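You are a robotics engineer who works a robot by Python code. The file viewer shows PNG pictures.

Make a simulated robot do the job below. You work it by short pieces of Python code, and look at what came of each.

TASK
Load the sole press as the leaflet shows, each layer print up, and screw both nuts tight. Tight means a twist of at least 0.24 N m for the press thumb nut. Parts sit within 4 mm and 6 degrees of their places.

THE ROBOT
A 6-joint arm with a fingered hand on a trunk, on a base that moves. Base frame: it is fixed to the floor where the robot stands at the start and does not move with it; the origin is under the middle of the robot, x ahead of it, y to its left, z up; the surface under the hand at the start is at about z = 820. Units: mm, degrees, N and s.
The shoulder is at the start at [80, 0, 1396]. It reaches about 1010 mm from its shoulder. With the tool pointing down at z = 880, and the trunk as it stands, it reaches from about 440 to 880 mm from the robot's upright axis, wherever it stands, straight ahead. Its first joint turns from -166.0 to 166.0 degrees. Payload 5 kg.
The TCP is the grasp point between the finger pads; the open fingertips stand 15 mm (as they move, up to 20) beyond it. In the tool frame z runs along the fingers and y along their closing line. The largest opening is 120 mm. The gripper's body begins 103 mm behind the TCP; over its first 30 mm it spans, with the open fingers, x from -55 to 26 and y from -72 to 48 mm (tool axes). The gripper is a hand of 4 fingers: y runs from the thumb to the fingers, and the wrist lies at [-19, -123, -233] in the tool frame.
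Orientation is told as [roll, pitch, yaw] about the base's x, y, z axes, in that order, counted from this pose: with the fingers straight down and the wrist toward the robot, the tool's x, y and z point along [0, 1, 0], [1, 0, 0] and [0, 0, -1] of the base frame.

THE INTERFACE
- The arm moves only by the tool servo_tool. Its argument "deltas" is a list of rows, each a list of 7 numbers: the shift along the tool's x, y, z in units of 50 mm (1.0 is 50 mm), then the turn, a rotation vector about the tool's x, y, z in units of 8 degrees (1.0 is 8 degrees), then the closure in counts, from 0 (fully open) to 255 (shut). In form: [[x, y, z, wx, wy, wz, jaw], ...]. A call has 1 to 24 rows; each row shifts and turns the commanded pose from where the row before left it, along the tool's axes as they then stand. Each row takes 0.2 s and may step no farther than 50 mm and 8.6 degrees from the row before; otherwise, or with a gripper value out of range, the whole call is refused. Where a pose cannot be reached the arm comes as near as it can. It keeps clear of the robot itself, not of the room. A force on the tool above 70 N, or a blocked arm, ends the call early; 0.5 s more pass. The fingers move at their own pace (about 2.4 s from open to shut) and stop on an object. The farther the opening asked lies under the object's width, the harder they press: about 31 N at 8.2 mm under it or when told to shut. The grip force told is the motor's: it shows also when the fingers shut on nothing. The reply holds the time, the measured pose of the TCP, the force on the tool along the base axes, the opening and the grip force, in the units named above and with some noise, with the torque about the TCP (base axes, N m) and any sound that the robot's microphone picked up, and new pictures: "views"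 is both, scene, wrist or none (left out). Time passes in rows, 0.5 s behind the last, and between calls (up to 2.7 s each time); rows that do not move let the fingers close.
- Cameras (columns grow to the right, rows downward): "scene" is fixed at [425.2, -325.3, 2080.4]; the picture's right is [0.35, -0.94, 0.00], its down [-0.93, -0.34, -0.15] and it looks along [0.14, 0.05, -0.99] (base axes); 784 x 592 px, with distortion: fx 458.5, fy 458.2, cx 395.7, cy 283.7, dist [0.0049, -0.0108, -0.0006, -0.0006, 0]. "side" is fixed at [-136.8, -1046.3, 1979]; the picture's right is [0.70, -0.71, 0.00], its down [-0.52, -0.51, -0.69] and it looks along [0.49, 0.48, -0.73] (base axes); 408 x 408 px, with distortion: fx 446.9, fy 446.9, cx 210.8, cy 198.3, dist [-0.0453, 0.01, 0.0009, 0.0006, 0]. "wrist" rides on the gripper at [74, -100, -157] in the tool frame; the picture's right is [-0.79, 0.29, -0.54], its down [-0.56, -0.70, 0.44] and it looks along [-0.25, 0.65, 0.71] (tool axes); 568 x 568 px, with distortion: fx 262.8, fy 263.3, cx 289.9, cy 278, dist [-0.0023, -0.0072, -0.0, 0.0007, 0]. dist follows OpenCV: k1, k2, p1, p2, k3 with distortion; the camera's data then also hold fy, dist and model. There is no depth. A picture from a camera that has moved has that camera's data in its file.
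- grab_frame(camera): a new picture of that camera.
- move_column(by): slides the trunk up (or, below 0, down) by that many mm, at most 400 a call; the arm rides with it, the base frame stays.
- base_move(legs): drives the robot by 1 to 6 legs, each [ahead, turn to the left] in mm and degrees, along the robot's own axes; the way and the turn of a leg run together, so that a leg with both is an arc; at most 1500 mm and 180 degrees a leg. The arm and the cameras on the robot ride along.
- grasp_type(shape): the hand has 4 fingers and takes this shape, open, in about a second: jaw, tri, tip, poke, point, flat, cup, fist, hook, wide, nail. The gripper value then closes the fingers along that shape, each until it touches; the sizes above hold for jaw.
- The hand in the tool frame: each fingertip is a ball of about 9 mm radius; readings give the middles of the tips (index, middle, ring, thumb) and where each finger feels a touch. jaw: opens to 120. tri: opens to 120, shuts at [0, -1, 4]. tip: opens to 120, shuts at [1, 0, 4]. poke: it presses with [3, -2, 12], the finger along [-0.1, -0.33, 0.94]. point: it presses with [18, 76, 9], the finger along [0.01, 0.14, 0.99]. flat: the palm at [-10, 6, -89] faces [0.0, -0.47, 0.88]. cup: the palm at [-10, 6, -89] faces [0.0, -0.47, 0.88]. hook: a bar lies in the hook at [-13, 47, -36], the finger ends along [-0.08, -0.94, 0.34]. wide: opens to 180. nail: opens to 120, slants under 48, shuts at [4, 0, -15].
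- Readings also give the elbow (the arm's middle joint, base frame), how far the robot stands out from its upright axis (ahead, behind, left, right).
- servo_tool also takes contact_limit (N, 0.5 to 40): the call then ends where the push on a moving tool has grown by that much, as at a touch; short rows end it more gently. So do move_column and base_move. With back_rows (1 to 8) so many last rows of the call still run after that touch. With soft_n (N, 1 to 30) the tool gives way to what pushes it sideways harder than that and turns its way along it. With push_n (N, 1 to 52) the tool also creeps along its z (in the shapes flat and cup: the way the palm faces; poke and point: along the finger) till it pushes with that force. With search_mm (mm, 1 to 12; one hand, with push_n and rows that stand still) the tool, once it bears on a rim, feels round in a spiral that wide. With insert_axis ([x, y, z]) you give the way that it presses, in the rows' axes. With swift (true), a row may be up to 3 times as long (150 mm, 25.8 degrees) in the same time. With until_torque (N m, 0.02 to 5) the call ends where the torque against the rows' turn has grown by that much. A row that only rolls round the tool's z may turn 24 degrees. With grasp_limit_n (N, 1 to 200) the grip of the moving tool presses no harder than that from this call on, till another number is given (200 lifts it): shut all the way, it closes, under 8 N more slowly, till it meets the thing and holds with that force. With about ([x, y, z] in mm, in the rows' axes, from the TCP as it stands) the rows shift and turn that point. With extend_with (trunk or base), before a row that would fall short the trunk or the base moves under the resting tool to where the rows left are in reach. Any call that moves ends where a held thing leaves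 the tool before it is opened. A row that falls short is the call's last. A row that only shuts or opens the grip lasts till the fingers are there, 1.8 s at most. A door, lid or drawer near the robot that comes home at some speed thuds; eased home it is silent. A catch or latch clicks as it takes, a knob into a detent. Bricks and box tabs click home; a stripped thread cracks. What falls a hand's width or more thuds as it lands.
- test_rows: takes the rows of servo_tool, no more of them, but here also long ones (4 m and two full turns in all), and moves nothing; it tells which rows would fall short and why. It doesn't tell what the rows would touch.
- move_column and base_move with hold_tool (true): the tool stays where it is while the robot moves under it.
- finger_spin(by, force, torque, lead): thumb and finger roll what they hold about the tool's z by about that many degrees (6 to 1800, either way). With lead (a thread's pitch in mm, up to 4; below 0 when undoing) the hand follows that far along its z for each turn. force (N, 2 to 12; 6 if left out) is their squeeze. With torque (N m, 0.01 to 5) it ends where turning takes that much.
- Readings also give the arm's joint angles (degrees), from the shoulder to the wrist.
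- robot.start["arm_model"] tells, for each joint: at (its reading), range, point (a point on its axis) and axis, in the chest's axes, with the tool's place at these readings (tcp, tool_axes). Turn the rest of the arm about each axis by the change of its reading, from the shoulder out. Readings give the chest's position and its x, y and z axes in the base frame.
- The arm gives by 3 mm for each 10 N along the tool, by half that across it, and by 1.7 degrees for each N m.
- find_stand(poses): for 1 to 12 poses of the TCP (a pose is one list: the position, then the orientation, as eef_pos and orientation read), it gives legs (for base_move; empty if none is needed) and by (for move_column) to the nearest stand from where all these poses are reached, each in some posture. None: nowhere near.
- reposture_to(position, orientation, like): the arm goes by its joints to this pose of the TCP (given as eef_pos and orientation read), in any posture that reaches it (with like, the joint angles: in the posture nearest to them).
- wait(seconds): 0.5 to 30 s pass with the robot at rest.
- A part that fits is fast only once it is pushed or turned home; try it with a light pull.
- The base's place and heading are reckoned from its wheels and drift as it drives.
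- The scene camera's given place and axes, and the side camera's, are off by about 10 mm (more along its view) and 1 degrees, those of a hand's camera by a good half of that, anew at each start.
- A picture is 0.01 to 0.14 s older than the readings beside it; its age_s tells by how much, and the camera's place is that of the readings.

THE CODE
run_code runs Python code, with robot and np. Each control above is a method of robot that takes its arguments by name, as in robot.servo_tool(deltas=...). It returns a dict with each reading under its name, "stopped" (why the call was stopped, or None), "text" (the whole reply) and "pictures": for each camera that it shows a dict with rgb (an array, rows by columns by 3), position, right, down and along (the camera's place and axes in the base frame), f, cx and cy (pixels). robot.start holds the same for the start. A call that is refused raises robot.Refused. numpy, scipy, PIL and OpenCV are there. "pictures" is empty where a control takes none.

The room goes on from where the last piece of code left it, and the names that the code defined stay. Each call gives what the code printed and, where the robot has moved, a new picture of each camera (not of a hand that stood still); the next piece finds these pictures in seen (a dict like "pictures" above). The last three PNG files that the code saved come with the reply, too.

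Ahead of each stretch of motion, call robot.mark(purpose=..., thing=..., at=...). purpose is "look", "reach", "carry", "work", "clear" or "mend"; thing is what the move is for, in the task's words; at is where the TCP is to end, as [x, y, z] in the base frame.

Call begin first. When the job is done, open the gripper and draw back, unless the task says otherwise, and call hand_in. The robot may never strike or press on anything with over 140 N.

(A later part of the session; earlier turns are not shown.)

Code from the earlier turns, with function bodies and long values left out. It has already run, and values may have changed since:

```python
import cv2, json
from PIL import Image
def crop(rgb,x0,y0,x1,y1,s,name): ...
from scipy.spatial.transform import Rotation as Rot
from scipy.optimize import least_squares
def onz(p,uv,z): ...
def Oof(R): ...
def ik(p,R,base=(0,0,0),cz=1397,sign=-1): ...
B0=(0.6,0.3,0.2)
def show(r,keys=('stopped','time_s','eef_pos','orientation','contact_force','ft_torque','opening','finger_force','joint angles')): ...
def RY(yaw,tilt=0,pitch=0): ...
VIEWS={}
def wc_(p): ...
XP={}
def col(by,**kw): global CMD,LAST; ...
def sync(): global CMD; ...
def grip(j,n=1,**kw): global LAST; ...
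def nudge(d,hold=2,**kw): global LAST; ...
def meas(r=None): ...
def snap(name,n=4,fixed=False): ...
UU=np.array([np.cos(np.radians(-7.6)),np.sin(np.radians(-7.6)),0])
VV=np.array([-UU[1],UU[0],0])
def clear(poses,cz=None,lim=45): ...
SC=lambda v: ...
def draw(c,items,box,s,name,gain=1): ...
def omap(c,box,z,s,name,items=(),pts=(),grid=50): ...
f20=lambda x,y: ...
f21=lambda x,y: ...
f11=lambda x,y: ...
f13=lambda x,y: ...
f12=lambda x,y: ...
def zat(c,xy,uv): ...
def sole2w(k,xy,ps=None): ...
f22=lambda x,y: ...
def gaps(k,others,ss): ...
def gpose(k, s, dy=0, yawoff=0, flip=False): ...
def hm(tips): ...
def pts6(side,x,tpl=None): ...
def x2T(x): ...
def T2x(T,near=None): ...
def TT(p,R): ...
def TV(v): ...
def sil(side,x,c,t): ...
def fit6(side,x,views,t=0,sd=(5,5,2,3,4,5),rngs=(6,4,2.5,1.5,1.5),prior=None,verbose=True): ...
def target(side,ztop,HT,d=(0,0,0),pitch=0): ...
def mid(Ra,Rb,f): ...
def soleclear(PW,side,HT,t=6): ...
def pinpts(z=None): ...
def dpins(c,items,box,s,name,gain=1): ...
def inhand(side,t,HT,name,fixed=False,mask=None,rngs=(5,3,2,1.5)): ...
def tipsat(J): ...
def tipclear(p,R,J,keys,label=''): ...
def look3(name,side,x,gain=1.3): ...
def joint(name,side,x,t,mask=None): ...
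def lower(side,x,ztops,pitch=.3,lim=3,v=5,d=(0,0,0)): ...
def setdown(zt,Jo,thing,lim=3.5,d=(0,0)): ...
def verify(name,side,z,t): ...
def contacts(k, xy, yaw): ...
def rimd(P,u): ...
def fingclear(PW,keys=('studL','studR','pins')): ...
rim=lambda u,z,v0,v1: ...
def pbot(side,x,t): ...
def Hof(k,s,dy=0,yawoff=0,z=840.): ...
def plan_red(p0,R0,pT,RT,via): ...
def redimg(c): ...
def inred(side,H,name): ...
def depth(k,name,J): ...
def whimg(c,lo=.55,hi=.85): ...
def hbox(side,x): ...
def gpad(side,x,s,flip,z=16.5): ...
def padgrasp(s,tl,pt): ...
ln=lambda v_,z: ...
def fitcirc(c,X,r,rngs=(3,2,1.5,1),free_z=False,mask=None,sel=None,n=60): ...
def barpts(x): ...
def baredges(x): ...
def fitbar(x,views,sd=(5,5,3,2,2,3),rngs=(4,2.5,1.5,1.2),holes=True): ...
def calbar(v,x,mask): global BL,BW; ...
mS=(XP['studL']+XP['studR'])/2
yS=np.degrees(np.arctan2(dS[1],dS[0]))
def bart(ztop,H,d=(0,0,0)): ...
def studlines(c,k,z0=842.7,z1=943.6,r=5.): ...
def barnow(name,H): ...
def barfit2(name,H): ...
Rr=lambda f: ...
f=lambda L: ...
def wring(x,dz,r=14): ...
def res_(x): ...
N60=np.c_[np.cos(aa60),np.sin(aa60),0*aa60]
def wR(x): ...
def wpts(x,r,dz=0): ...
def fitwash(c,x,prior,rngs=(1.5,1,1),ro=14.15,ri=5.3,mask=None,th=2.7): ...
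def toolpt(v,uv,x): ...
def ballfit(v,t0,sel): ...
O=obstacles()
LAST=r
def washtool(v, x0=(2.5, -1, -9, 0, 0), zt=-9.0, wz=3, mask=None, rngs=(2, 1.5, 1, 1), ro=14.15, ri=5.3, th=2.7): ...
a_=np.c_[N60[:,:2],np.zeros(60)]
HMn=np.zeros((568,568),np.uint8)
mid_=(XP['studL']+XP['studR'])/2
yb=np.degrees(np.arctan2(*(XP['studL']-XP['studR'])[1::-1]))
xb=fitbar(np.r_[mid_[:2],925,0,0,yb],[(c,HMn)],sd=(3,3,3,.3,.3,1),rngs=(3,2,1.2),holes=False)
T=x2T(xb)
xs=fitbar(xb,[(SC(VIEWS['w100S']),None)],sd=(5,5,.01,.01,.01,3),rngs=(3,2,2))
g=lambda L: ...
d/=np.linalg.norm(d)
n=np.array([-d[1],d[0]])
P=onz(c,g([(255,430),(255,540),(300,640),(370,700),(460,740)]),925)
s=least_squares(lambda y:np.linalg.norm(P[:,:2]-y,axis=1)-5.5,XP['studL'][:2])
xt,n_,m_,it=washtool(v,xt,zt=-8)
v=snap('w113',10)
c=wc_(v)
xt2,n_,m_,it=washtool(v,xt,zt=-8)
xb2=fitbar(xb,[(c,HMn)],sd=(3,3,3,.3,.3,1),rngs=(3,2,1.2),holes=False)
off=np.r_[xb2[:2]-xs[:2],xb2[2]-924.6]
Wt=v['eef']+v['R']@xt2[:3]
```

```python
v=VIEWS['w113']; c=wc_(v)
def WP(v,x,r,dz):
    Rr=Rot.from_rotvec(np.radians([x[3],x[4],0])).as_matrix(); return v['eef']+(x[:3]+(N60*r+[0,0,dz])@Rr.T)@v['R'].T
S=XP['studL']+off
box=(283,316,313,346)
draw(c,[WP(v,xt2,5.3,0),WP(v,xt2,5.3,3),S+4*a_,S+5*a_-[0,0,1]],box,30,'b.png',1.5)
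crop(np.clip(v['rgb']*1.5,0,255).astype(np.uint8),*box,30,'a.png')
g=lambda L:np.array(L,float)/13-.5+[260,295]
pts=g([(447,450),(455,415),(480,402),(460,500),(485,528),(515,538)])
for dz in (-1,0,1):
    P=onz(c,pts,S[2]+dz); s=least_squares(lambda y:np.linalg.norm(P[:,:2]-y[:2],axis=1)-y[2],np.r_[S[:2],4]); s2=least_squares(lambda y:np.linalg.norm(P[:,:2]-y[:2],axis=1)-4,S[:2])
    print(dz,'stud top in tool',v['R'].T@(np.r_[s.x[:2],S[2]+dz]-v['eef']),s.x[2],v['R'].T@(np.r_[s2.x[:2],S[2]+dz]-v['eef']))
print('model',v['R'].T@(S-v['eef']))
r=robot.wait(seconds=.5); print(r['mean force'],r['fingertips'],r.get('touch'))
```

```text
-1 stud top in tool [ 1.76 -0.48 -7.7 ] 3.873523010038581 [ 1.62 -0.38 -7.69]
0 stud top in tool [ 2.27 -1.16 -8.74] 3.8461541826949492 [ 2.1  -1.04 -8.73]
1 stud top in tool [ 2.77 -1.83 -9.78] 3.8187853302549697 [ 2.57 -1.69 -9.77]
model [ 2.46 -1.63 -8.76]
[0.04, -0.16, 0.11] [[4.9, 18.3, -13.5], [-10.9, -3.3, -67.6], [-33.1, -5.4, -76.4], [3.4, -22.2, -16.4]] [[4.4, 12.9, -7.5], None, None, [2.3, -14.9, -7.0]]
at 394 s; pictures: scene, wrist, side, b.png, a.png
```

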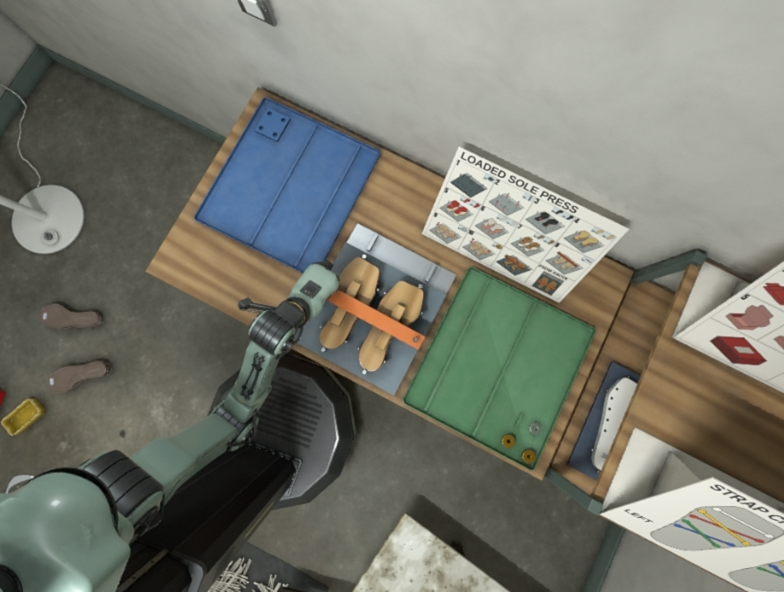

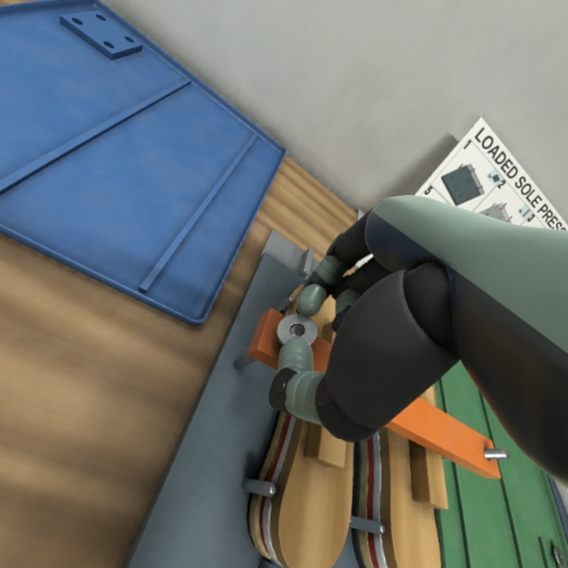

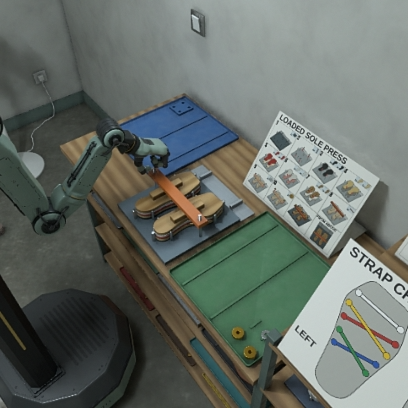

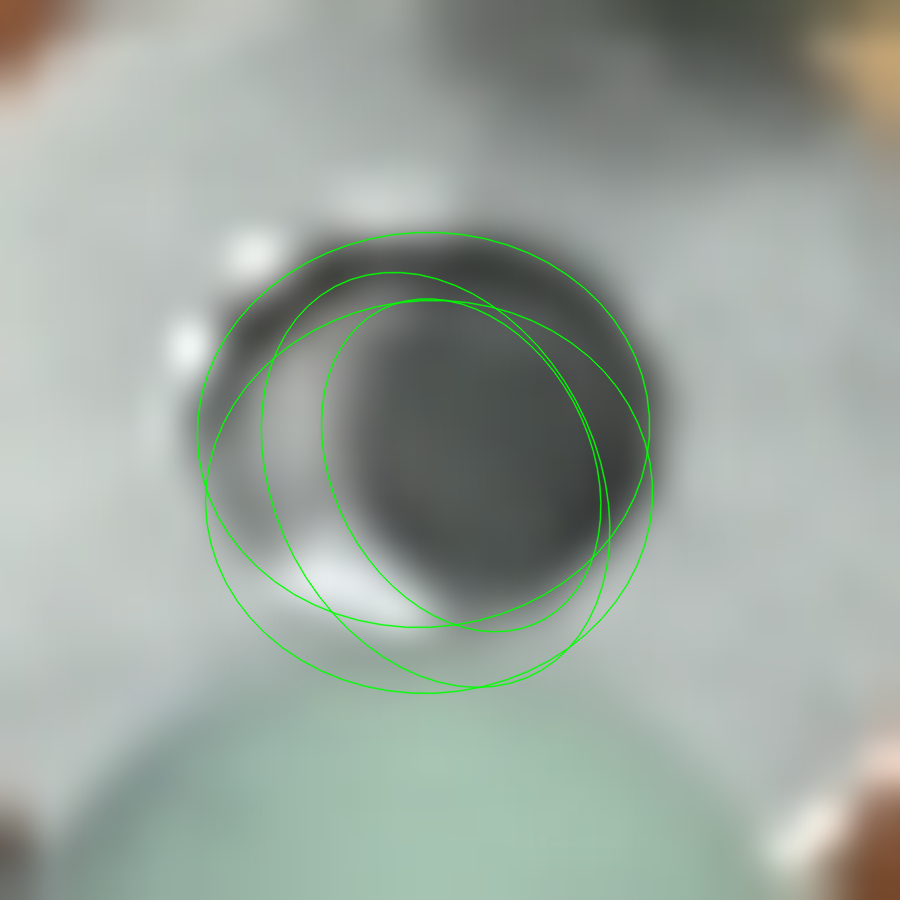

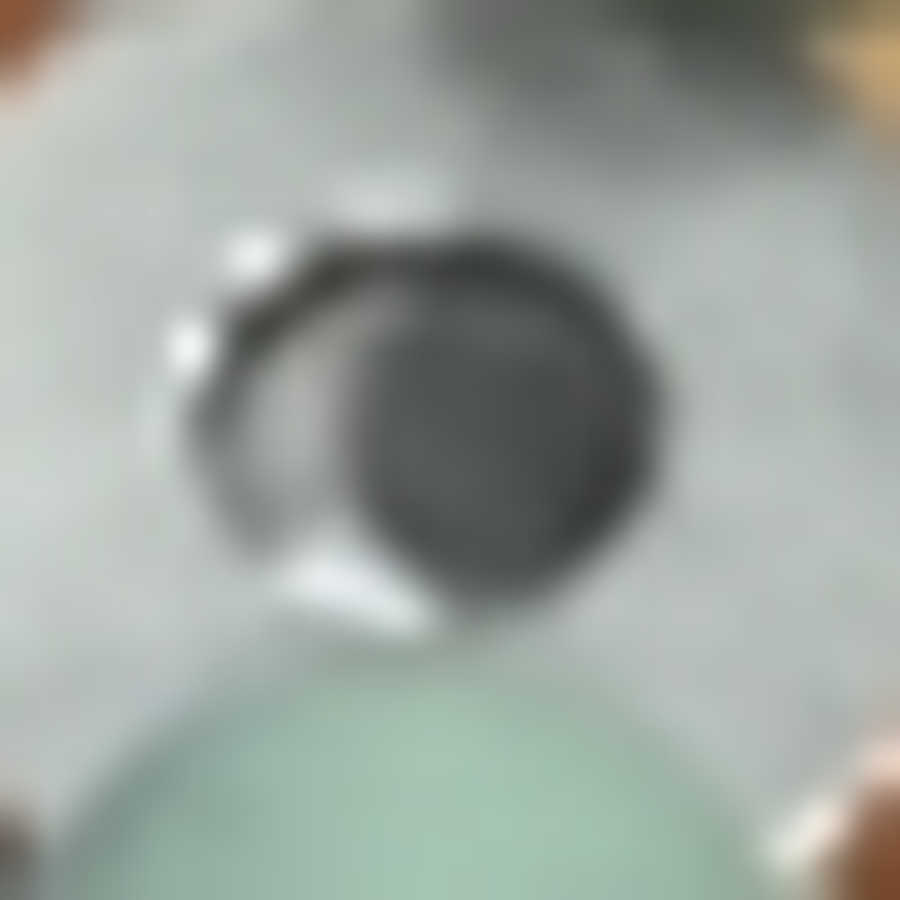

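```python
robot.mark(purpose='mend',thing='washer',at=[521.,-105.,921.])
R=meas()[1]; nudge(R@[-1.5,0,0]+[0,0,.9]); print(LAST['fingertips'],LAST.get('touch'))
def wlook(name,x0,k='studL',box=(260,295,330,365)):
    v=snap(name,10); c=wc_(v); best=None
    for a0 in (-36,-24,-12,0,12):
        x=np.array(x0,float); x[4]=a0; x[0]=2.5-1.5*np.sin(np.radians(a0))
        o=washtool(v,x,zt=-8); sc=sum(o[1])-60*o[2]
        if best is None or sc>best[0]: best=(sc,o)
    x,n_,m_,it=best[1]; xb2=fitbar(xb,[(c,HMn)],sd=(3,3,3,.3,.3,1),rngs=(3,2,1.2),holes=False)
    off=np.r_[xb2[:2]-xs[:2],xb2[2]-924.6]; S=XP[k]+off
    print(v['eef'],'washer',x,n_,m_,'stud top in tool',v['R'].T@(S-v['eef']))
    a=np.array(crop(np.clip(v['rgb']*1.4,0,255).astype(np.uint8),*box,10,'a.png')); draw(c,it+[S+4*a_],box,10,'b_.png',1.4)
    Image.fromarray(np.hstack([a,np.array(Image.open('b_.png'))])).save('a.png'); import os; os.remove('b_.png'); return v,x,S
v,xt2,S=wlook('w114',xt2)
```

```text
stopped=None | time_s=395.1 | eef_pos=[520.9, -104.1, 935.8] | orientation=[-1.1, -2.4, -12.0] | contact_force=[-0.5, -0.3, -0.2] | ft_torque=[0.0, -0.01, 0.01] | opening=19.0 | finger_force=5.1 | joint angles=[16.6, 4.5, 0.0, 134.7, 2.0, -99.8, -3.8] | cz 1335.0
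  moved [-0.21 -3.31  0.61] mean force [0.3, 0.5, 0.21]
[[4.9, 18.3, -13.5], [-10.9, -3.3, -67.6], [-33.1, -5.4, -76.4], [3.4, -22.2, -16.4]] [[7.1, 12.2, -5.8], None, None, [1.4, -14.3, -8.4]]
[ 500.84 -234.59  925.57   -0.06   -0.09   81.1 ] n [33, 6, 24, 6] med 0.09
[ 521.77 -105.84  936.3 ] washer [  5.03  -0.74  -7.98   8.82 -31.  ] [19, 8, 55] 0.24 stud top in tool [ 4.08 -1.5  -8.4 ]
at 395 s; pictures: scene, wrist, side, a.png
```

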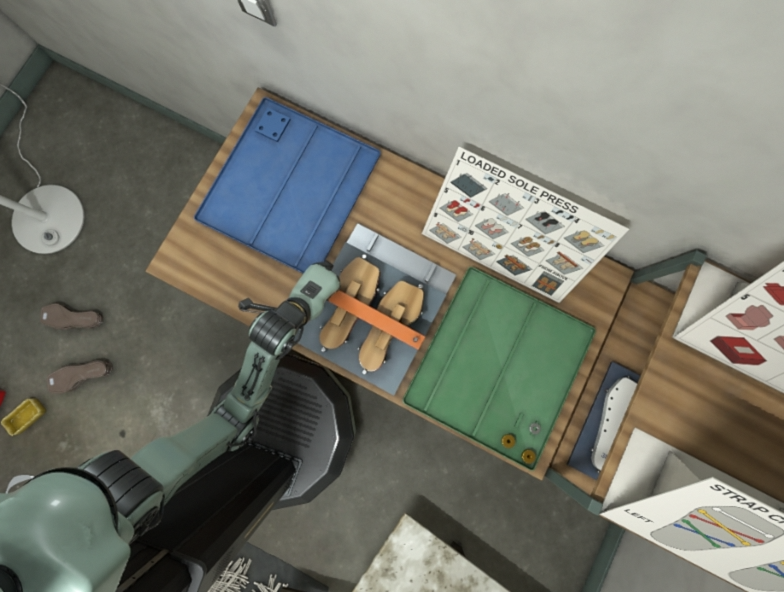

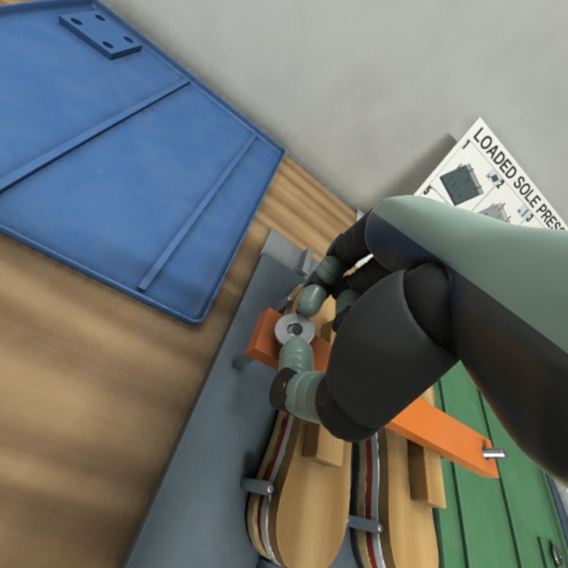

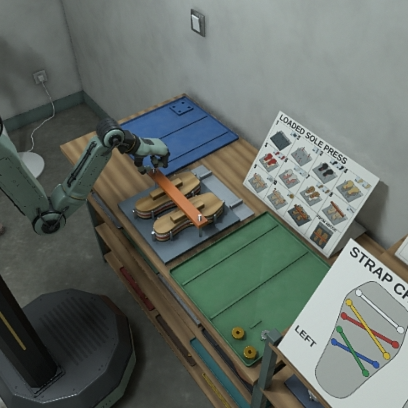

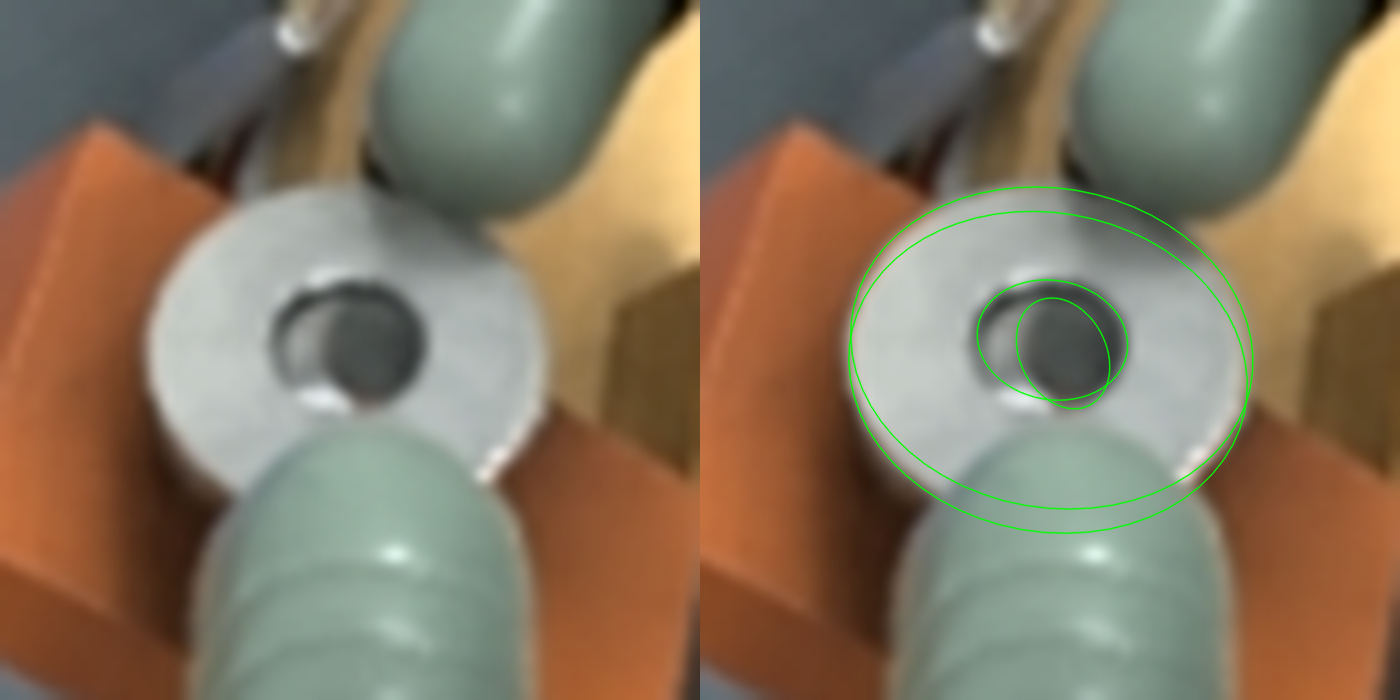

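```python
def rollabout(deg,pt,shift,n=4,j=255.):
    global LAST
    p,R=meas(); rows=[]; Rk=R
    for i in range(n):
        rows.append([*map(float,Rk.T@np.array(shift,float)/n/50),0,deg/n/8,0,j]); Rk=Rk@Rot.from_rotvec([0,np.radians(deg/n),0]).as_matrix()
    r=robot.servo_tool(deltas=rows+[[0,0,0,0,0,0,j]]*2,about=[float(t) for t in pt]); LAST=r; sync(); show(r); print(r.get('mean force'),r['fingertips'],r.get('touch')); return r
def wlook(name,x0,k='studL',box=(260,295,330,365),alist=(-42,-36,-28,-18)):
    v=snap(name,10); c=wc_(v); best=None
    for a0 in alist:
      for dx in (-1.5,0,1.5):
        x=np.array(x0,float); x[4]=a0; x[0]+=dx; x[3]=3
        o=washtool(v,x,zt=x0[2]); sc=sum(o[1])-100*o[2]
        if best is None or sc>best[0]: best=(sc,o)
    x,n_,m_,it=best[1]; xb2=fitbar(xb,[(c,HMn)],sd=(3,3,3,.3,.3,1),rngs=(3,2,1.2),holes=False)
    off=np.r_[xb2[:2]-xs[:2],xb2[2]-924.6]; S=XP[k]+off
    Rr=v['R']@Rot.from_rotvec(np.radians([x[3],x[4],0])).as_matrix(); C=v['eef']+v['R']@x[:3]+Rr[:,2]*1.35; H=RY(Oof(v['R'])[2])
    print(v['eef'],'washer',x,n_,m_,'| centre-stud (x,y,down)',H.T@(C-S),'tilt (x side down, y side down)',np.degrees(np.arcsin(-(H.T@Rr[:,2])[:2])))
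    a=np.array(crop(np.clip(v['rgb']*1.4,0,255).astype(np.uint8),*box,10,'a.png')); draw(c,it+[S+4*a_],box,10,'b_.png',1.4)
    Image.fromarray(np.hstack([a,np.array(Image.open('b_.png'))])).save('a.png'); import os; os.remove('b_.png'); return v,x,S
H0=RY(-12)
rollabout(14,[4.3,-1.0,-7.5],H0@[-.2,0,-.4])
v,xt3,S=wlook('w115',[5.0,-1,-8.5,3,-33])
```

```text
stopped=None | time_s=396.4 | eef_pos=[521.3, -103.4, 936.6] | orientation=[12.9, -2.5, -11.9] | contact_force=[-0.8, -1.7, -0.4] | ft_torque=[0.03, 0.02, -0.02] | opening=18.7 | finger_force=5.1 | joint angles=[25.9, 4.5, 0.0, 132.3, 19.2, -99.0, -0.2] | cz 1335.0
[-0.42, -0.46, 0.38] [[4.9, 18.3, -13.5], [-10.9, -3.3, -67.6], [-33.1, -5.4, -76.4], [3.4, -22.2, -16.4]] [[4.1, 12.2, -6.5], None, None, [2.0, -15.8, -8.3]]
[ 501.54 -231.95  925.29   -0.03   -0.05   80.91] n [25, 6, 9, 0] med 0.08
[ 523.11 -102.2   937.4 ] washer [  5.57  -2.03  -8.5    2.67 -37.41] [18, 5, 60] 0.19 | centre-stud (x,y,down) [-0.16 -0.16 -1.33] tilt (x side down, y side down) [24.44  0.17]
at 396 s; pictures: scene, wrist, side, a.png
```

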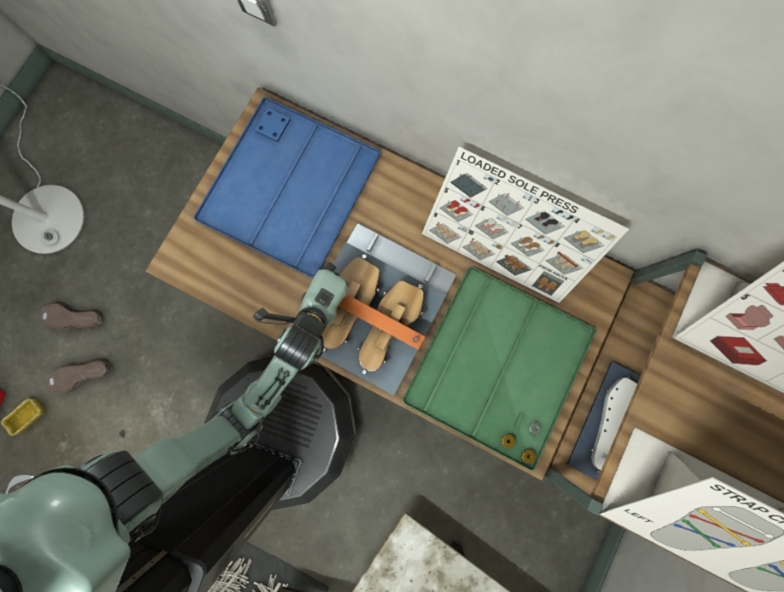

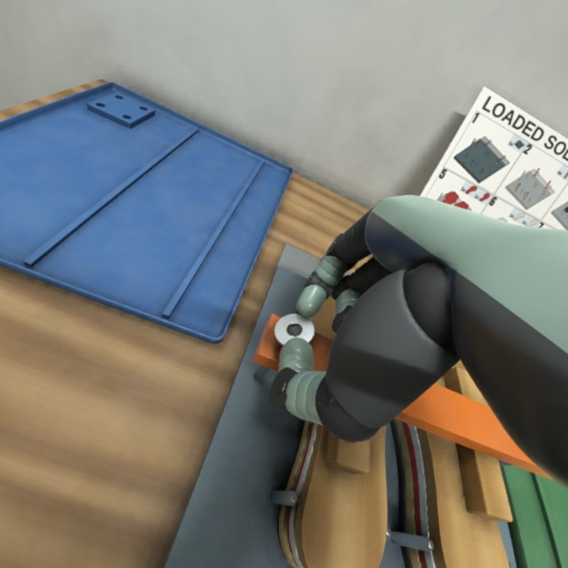

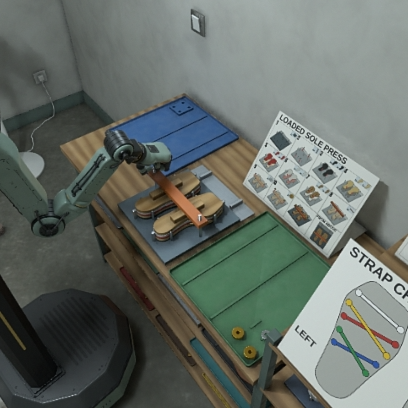

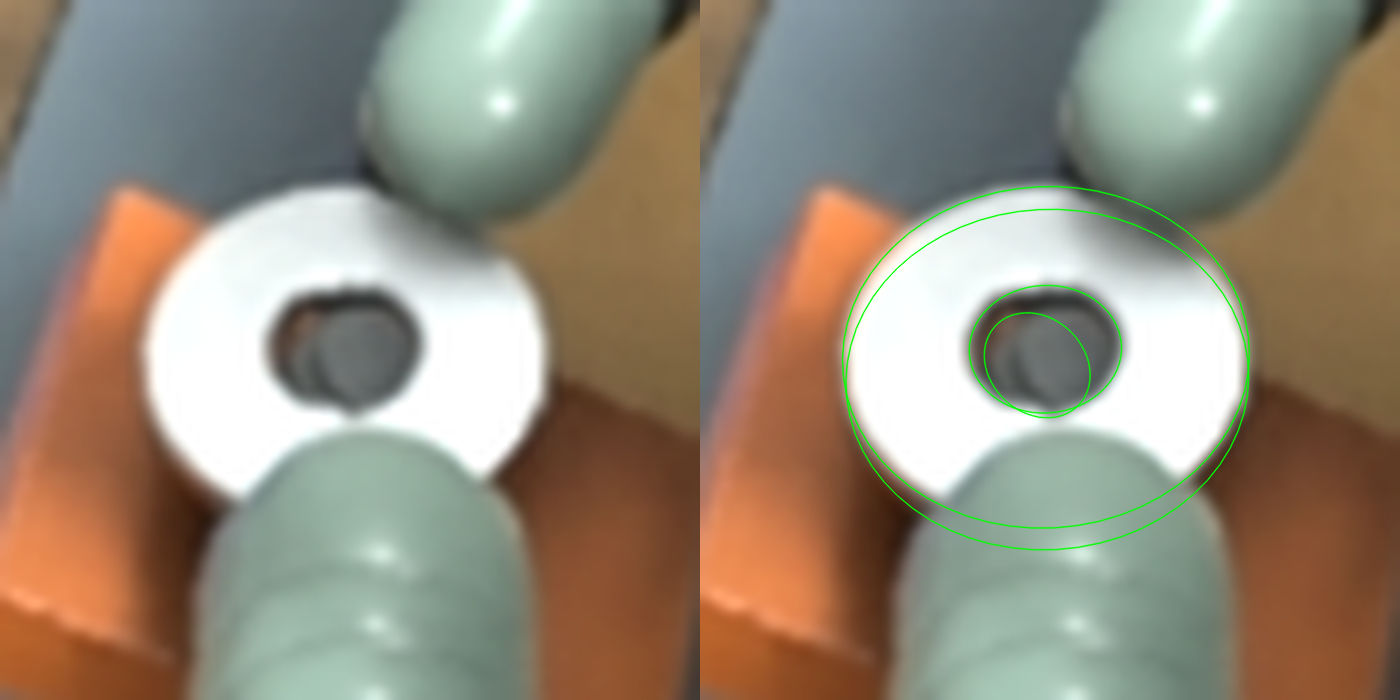

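```python
rollabout(18,[4.7,-2.0,-7.5],H0@[-1.2,0,0])
v,xt3,S=wlook('w116',[5.5,-2,-8.5,3,-37])
crop(np.clip(v['rgb']*1.2,0,255).astype(np.uint8),280,315,310,345,30,'b.png')
```

```text
stopped=None | time_s=397.7 | eef_pos=[522.1, -103.0, 936.5] | orientation=[31.0, -2.6, -12.2] | contact_force=[0.2, -0.1, -0.5] | ft_torque=[0.03, 0.03, 0.0] | opening=18.7 | finger_force=5.1 | joint angles=[36.2, 3.9, 0.0, 125.9, 39.5, -95.8, 2.5] | cz 1335.0
[-0.38, -0.03, -0.23] [[4.9, 18.3, -13.5], [-10.9, -3.3, -67.6], [-33.1, -5.4, -76.4], [3.4, -22.2, -16.4]] [[4.0, 11.9, -7.6], None, None, [1.8, -14.7, -7.9]]
[ 500.54 -236.02  924.58   -0.03   -0.05   80.74] n [8, 6, 0, 0] med 0.1
[ 522.43 -103.38  934.3 ] washer [  6.28  -1.82  -8.49   3.83 -45.42] [18, 7, 59] 0.19 | centre-stud (x,y,down) [ 0.46 -0.32  0.16] tilt (x side down, y side down) [14.59  0.8 ]
at 398 s; pictures: scene, wrist, side, a.png, b.png
```

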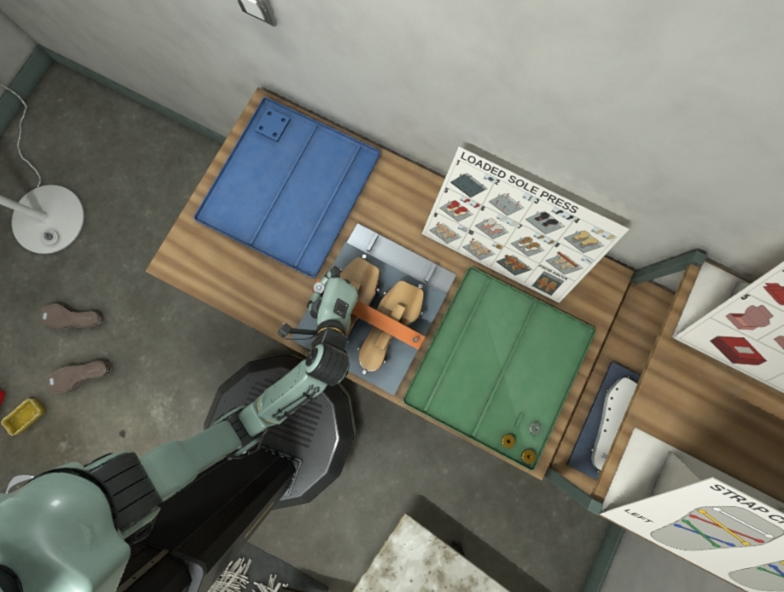

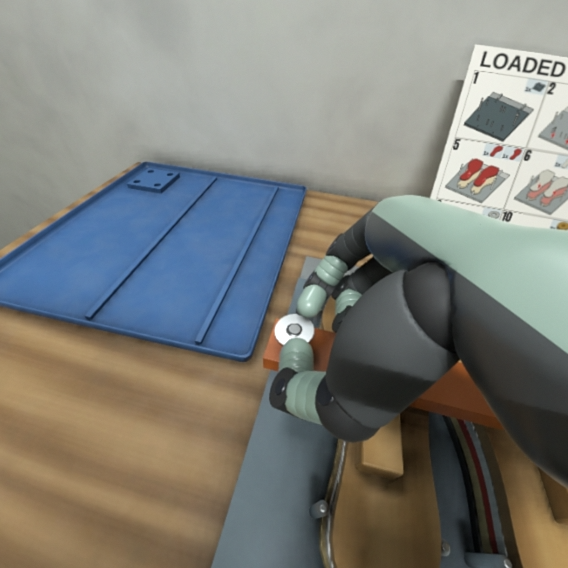

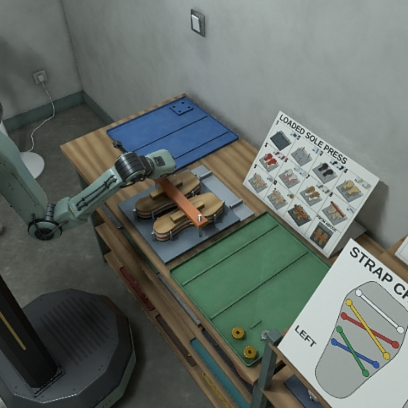

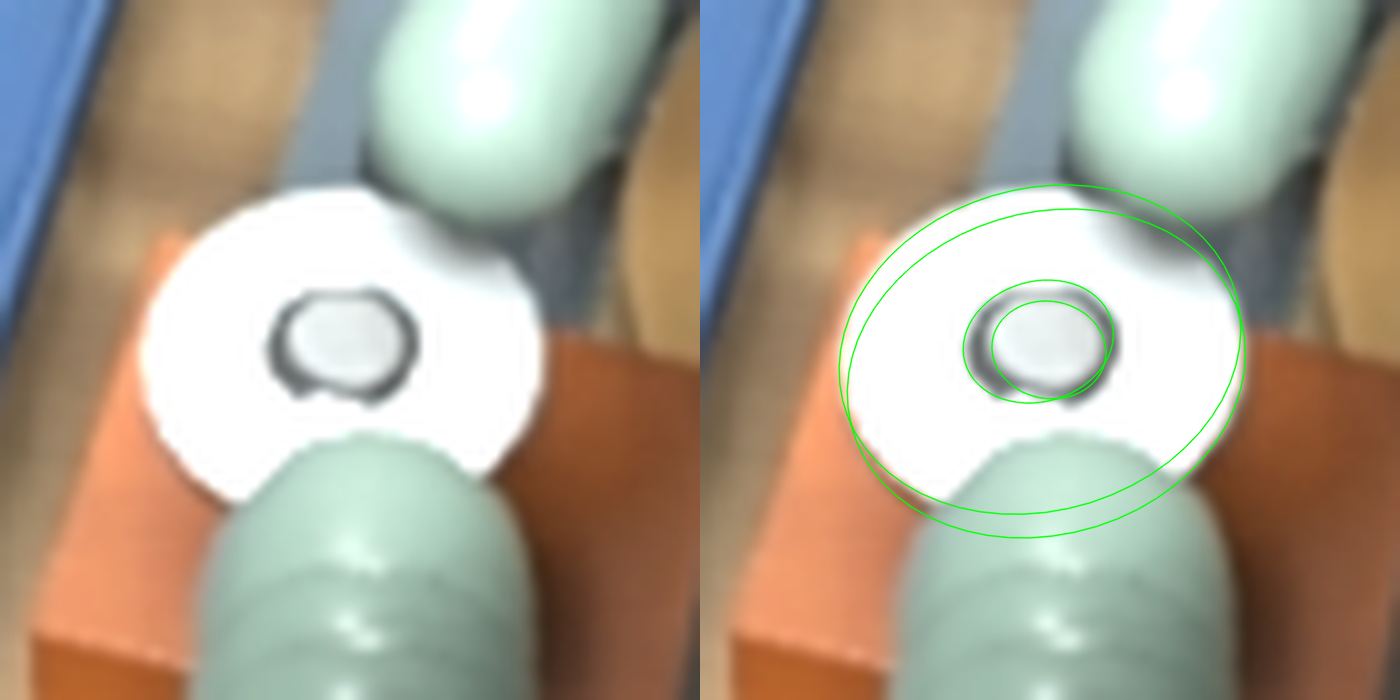

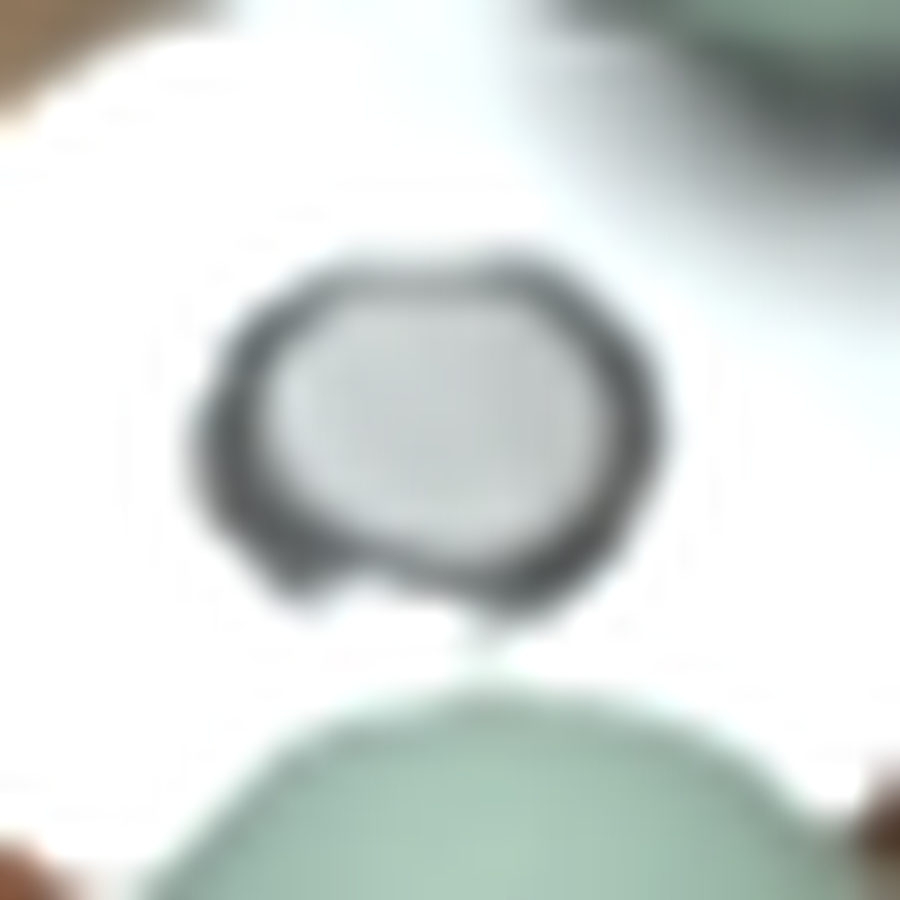

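```python
p,R=meas(); rows=[]; Rk=R
for i,(dg,dz) in enumerate(((3,.4),(3,1.2),(2,2.4),(0,3))):
    rows.append([*map(float,Rk.T@np.array([0,0,-dz])/50),0,dg/8,0,255.]); Rk=Rk@Rot.from_rotvec([0,np.radians(dg),0]).as_matrix()
r=robot.servo_tool(deltas=rows,about=[5.3,-1.8,-7.5],contact_limit=3); LAST=r; sync(); show(r); print(r.get('mean force'),r['fingertips'],r.get('touch'))
v,xt3,S=wlook('w117',[6,-2,-8.5,3,-45],alist=(-52,-45,-38))
crop(v['rgb'],275,310,315,350,22,'b.png')
```

```text
stopped=None | time_s=398.8 | eef_pos=[523.3, -99.8, 928.4] | orientation=[38.8, -2.7, -12.1] | contact_force=[0.9, 0.3, 0.7] | ft_torque=[-0.01, 0.03, -0.01] | opening=18.7 | finger_force=4.9 | joint angles=[39.3, 3.4, 0.0, 121.1, 47.4, -93.7, 2.3] | cz 1335.0
None [[4.9, 18.3, -13.5], [-10.9, -3.3, -67.6], [-33.1, -5.4, -76.4], [3.4, -22.2, -16.4]] [[4.0, 12.5, -7.4], None, None, [2.0, -15.4, -8.1]]
[ 500.34 -234.56  924.37   -0.03   -0.05   80.83] n [3, 4, 0, 0] med 0.07
[ 522.94 -100.19  927.88] washer [  5.53  -2.47  -8.5    4.04 -34.96] [18, 2, 45] 0.2 | centre-stud (x,y,down) [ 0.66 -0.62  6.85] tilt (x side down, y side down) [-3.82  1.19]
at 399 s; pictures: scene, wrist, side, a.png, b.png
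```

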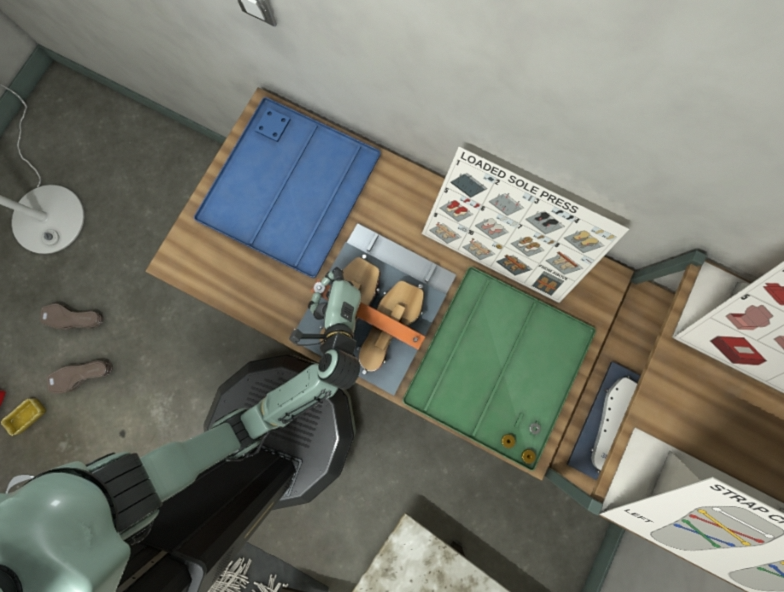

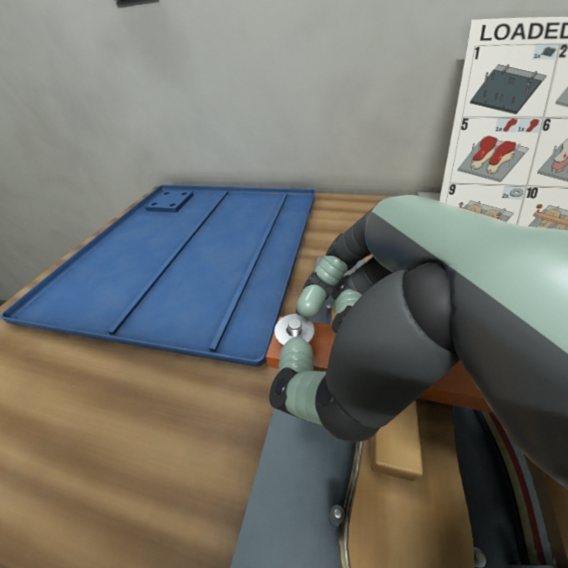

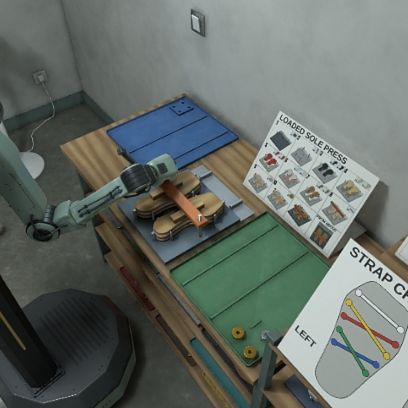

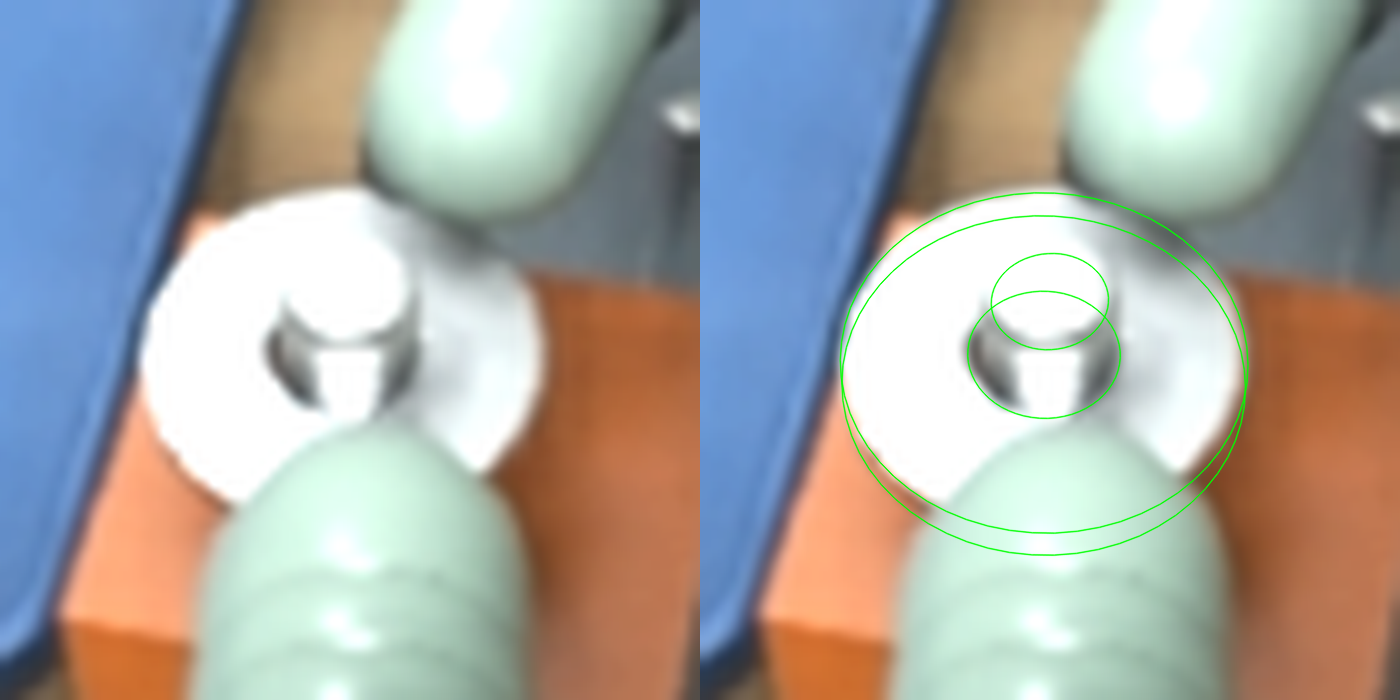

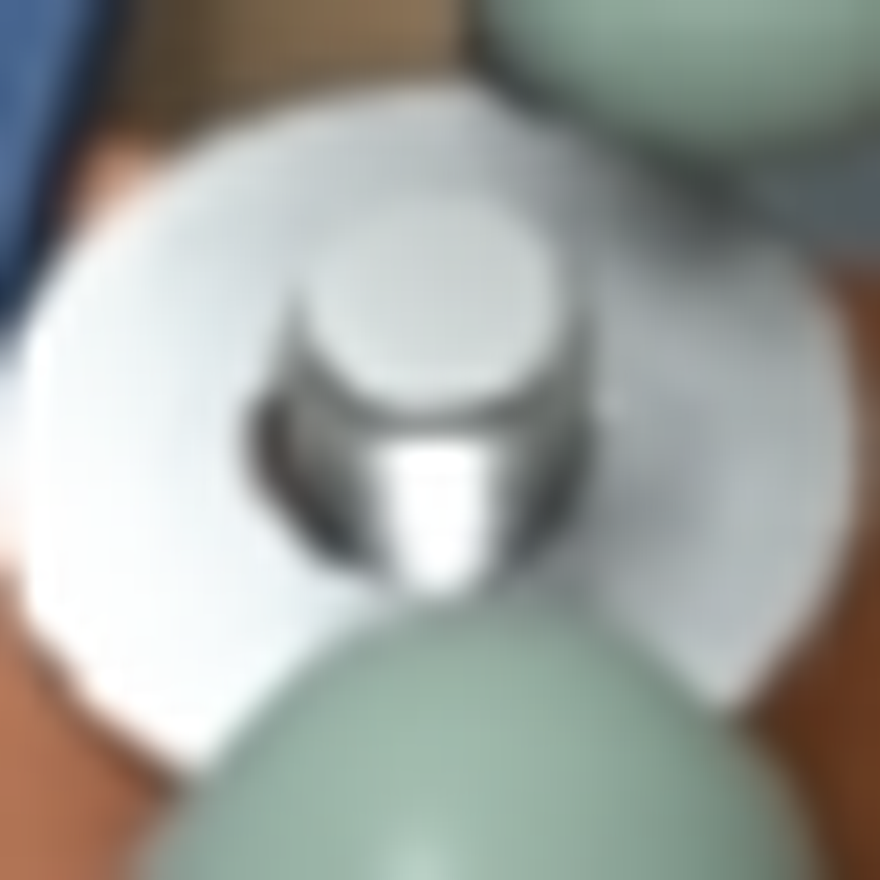

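```python
robot.mark(purpose='carry',thing='washer',at=[523.,-100.,923.])
col(-5,contact_limit=3); print(LAST['text'].split('joint angles')[0].split('fingertips')[1])
robot.mark(purpose='clear',thing='washer',at=[515.,-115.,965.])
grip(178,1)
v=snap('w118',6); crop(v['rgb'],250,295,340,385,10,'a.png')
R2=RY(-46,0,-0.5); W2=np.array([369.7,-740.25,832.2]); WT0=np.array([2.5,-0.6,-8.5])
pf=W2-R2@WT0; print(pf,[ (cz,np.round(ik(pf,R2,B0,cz))) for cz in (1220,1250,1280) ])
clear([(pf+[0,0,dz],R2,190) for dz in (0,20)],cz=1250,lim=60); clear([(pf+[0,0,100],R2,190)],cz=1350,lim=60)
for nm,t in (('knuckle',(-12,77,-70)),('ringk',(-40,72,-80)),('back',(-55,40,-150)),('back2',(20,45,-150))):
    for dz in (0,40,80):
        X=pf+[0,0,dz]+R2@np.array(t,float); print(nm,dz,round(X@UU),round(X@VV),round(X[2]),'rack',round(np.min(np.linalg.norm(O['rack'][0]-X,axis=1))-O['rack'][1]))
```

```text
stopped=the force on the tool changed by as much as was asked; the commanded pose is now the measured one | time_s=399.9 | eef_pos=[522.8, -100.3, 923.0] | orientation=[38.8, -2.6, -12.0] | contact_force=[0.4, -0.4, 0.3] | ft_torque=[-0.04, -0.02, 0.0] | opening=18.7 | finger_force=5.3 | joint angles=[39.3, 3.3, 0.0, 121.3, 47.2, -93.7, 2.2] | cz 1330.8
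  err [ 0.35 -0.22  1.27]
: [[4.9, 18.3, -13.5], [-10.9, -3.3, -67.6], [-33.1, -5.4, -76.4], [3.4, -22.2, -16.4]]
touch: [[4.1, 12.2, -7.5], -, [-44.0, 21.1, -34.9], [1.7, -15.3, -8.1]]

stopped=None | time_s=401.6 | eef_pos=[522.8, -100.3, 923.0] | orientation=[38.8, -2.6, -12.0] | contact_force=[0.1, -0.3, 1.3] | ft_torque=[-0.07, -0.01, 0.02] | opening=35.6 | finger_force=0.1 | joint angles=[39.3, 3.3, 0.0, 121.3, 47.2, -93.7, 2.2] | cz 1330.8
  tips [[3.7, 27.1, -14.2], [-11.6, -3.7, -55.5], [-32.5, -7.6, -63.8], [3.2, -29.5, -16.1]] {'touch': [None, None, [-44.0, 21.5, -34.6], None]}
[ 368.37 -742.47  823.71] [(1220, array([ 75.,  54.,   0.,  49.,  18., -70., -29.])), (1250, array([ 75.,  54.,   0.,  45.,  18., -66., -31.])), (1280, array([ 75.,  54.,   0.,  40.,  19., -61., -33.]))]
clearance {('wrist', 'rack'): (53, 1), ('palm', 'rack'): (44, 1)}
clearance {('wrist', 'rack'): (49, 0), ('palm', 'rack'): (5, 0), ('palm2', 'rack'): (34, 0)}
knuckle 0 516 -744 894 rack 127
knuckle 40 516 -744 934 rack 107
knuckle 80 516 -744 974 rack 68
ringk 0 494 -763 904 rack 104
ringk 40 494 -763 944 rack 96
ringk 80 494 -763 984 rack 56
back 0 459 -754 974 rack 66
back 40 459 -754 1014 rack 27
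back 80 459 -754 1054 rack 8
back2 0 510 -699 974 rack 90
back2 40 510 -699 1014 rack 67
back2 80 510 -699 1054 rack 62
at 402 s; pictures: scene, wrist, side, a.png
```

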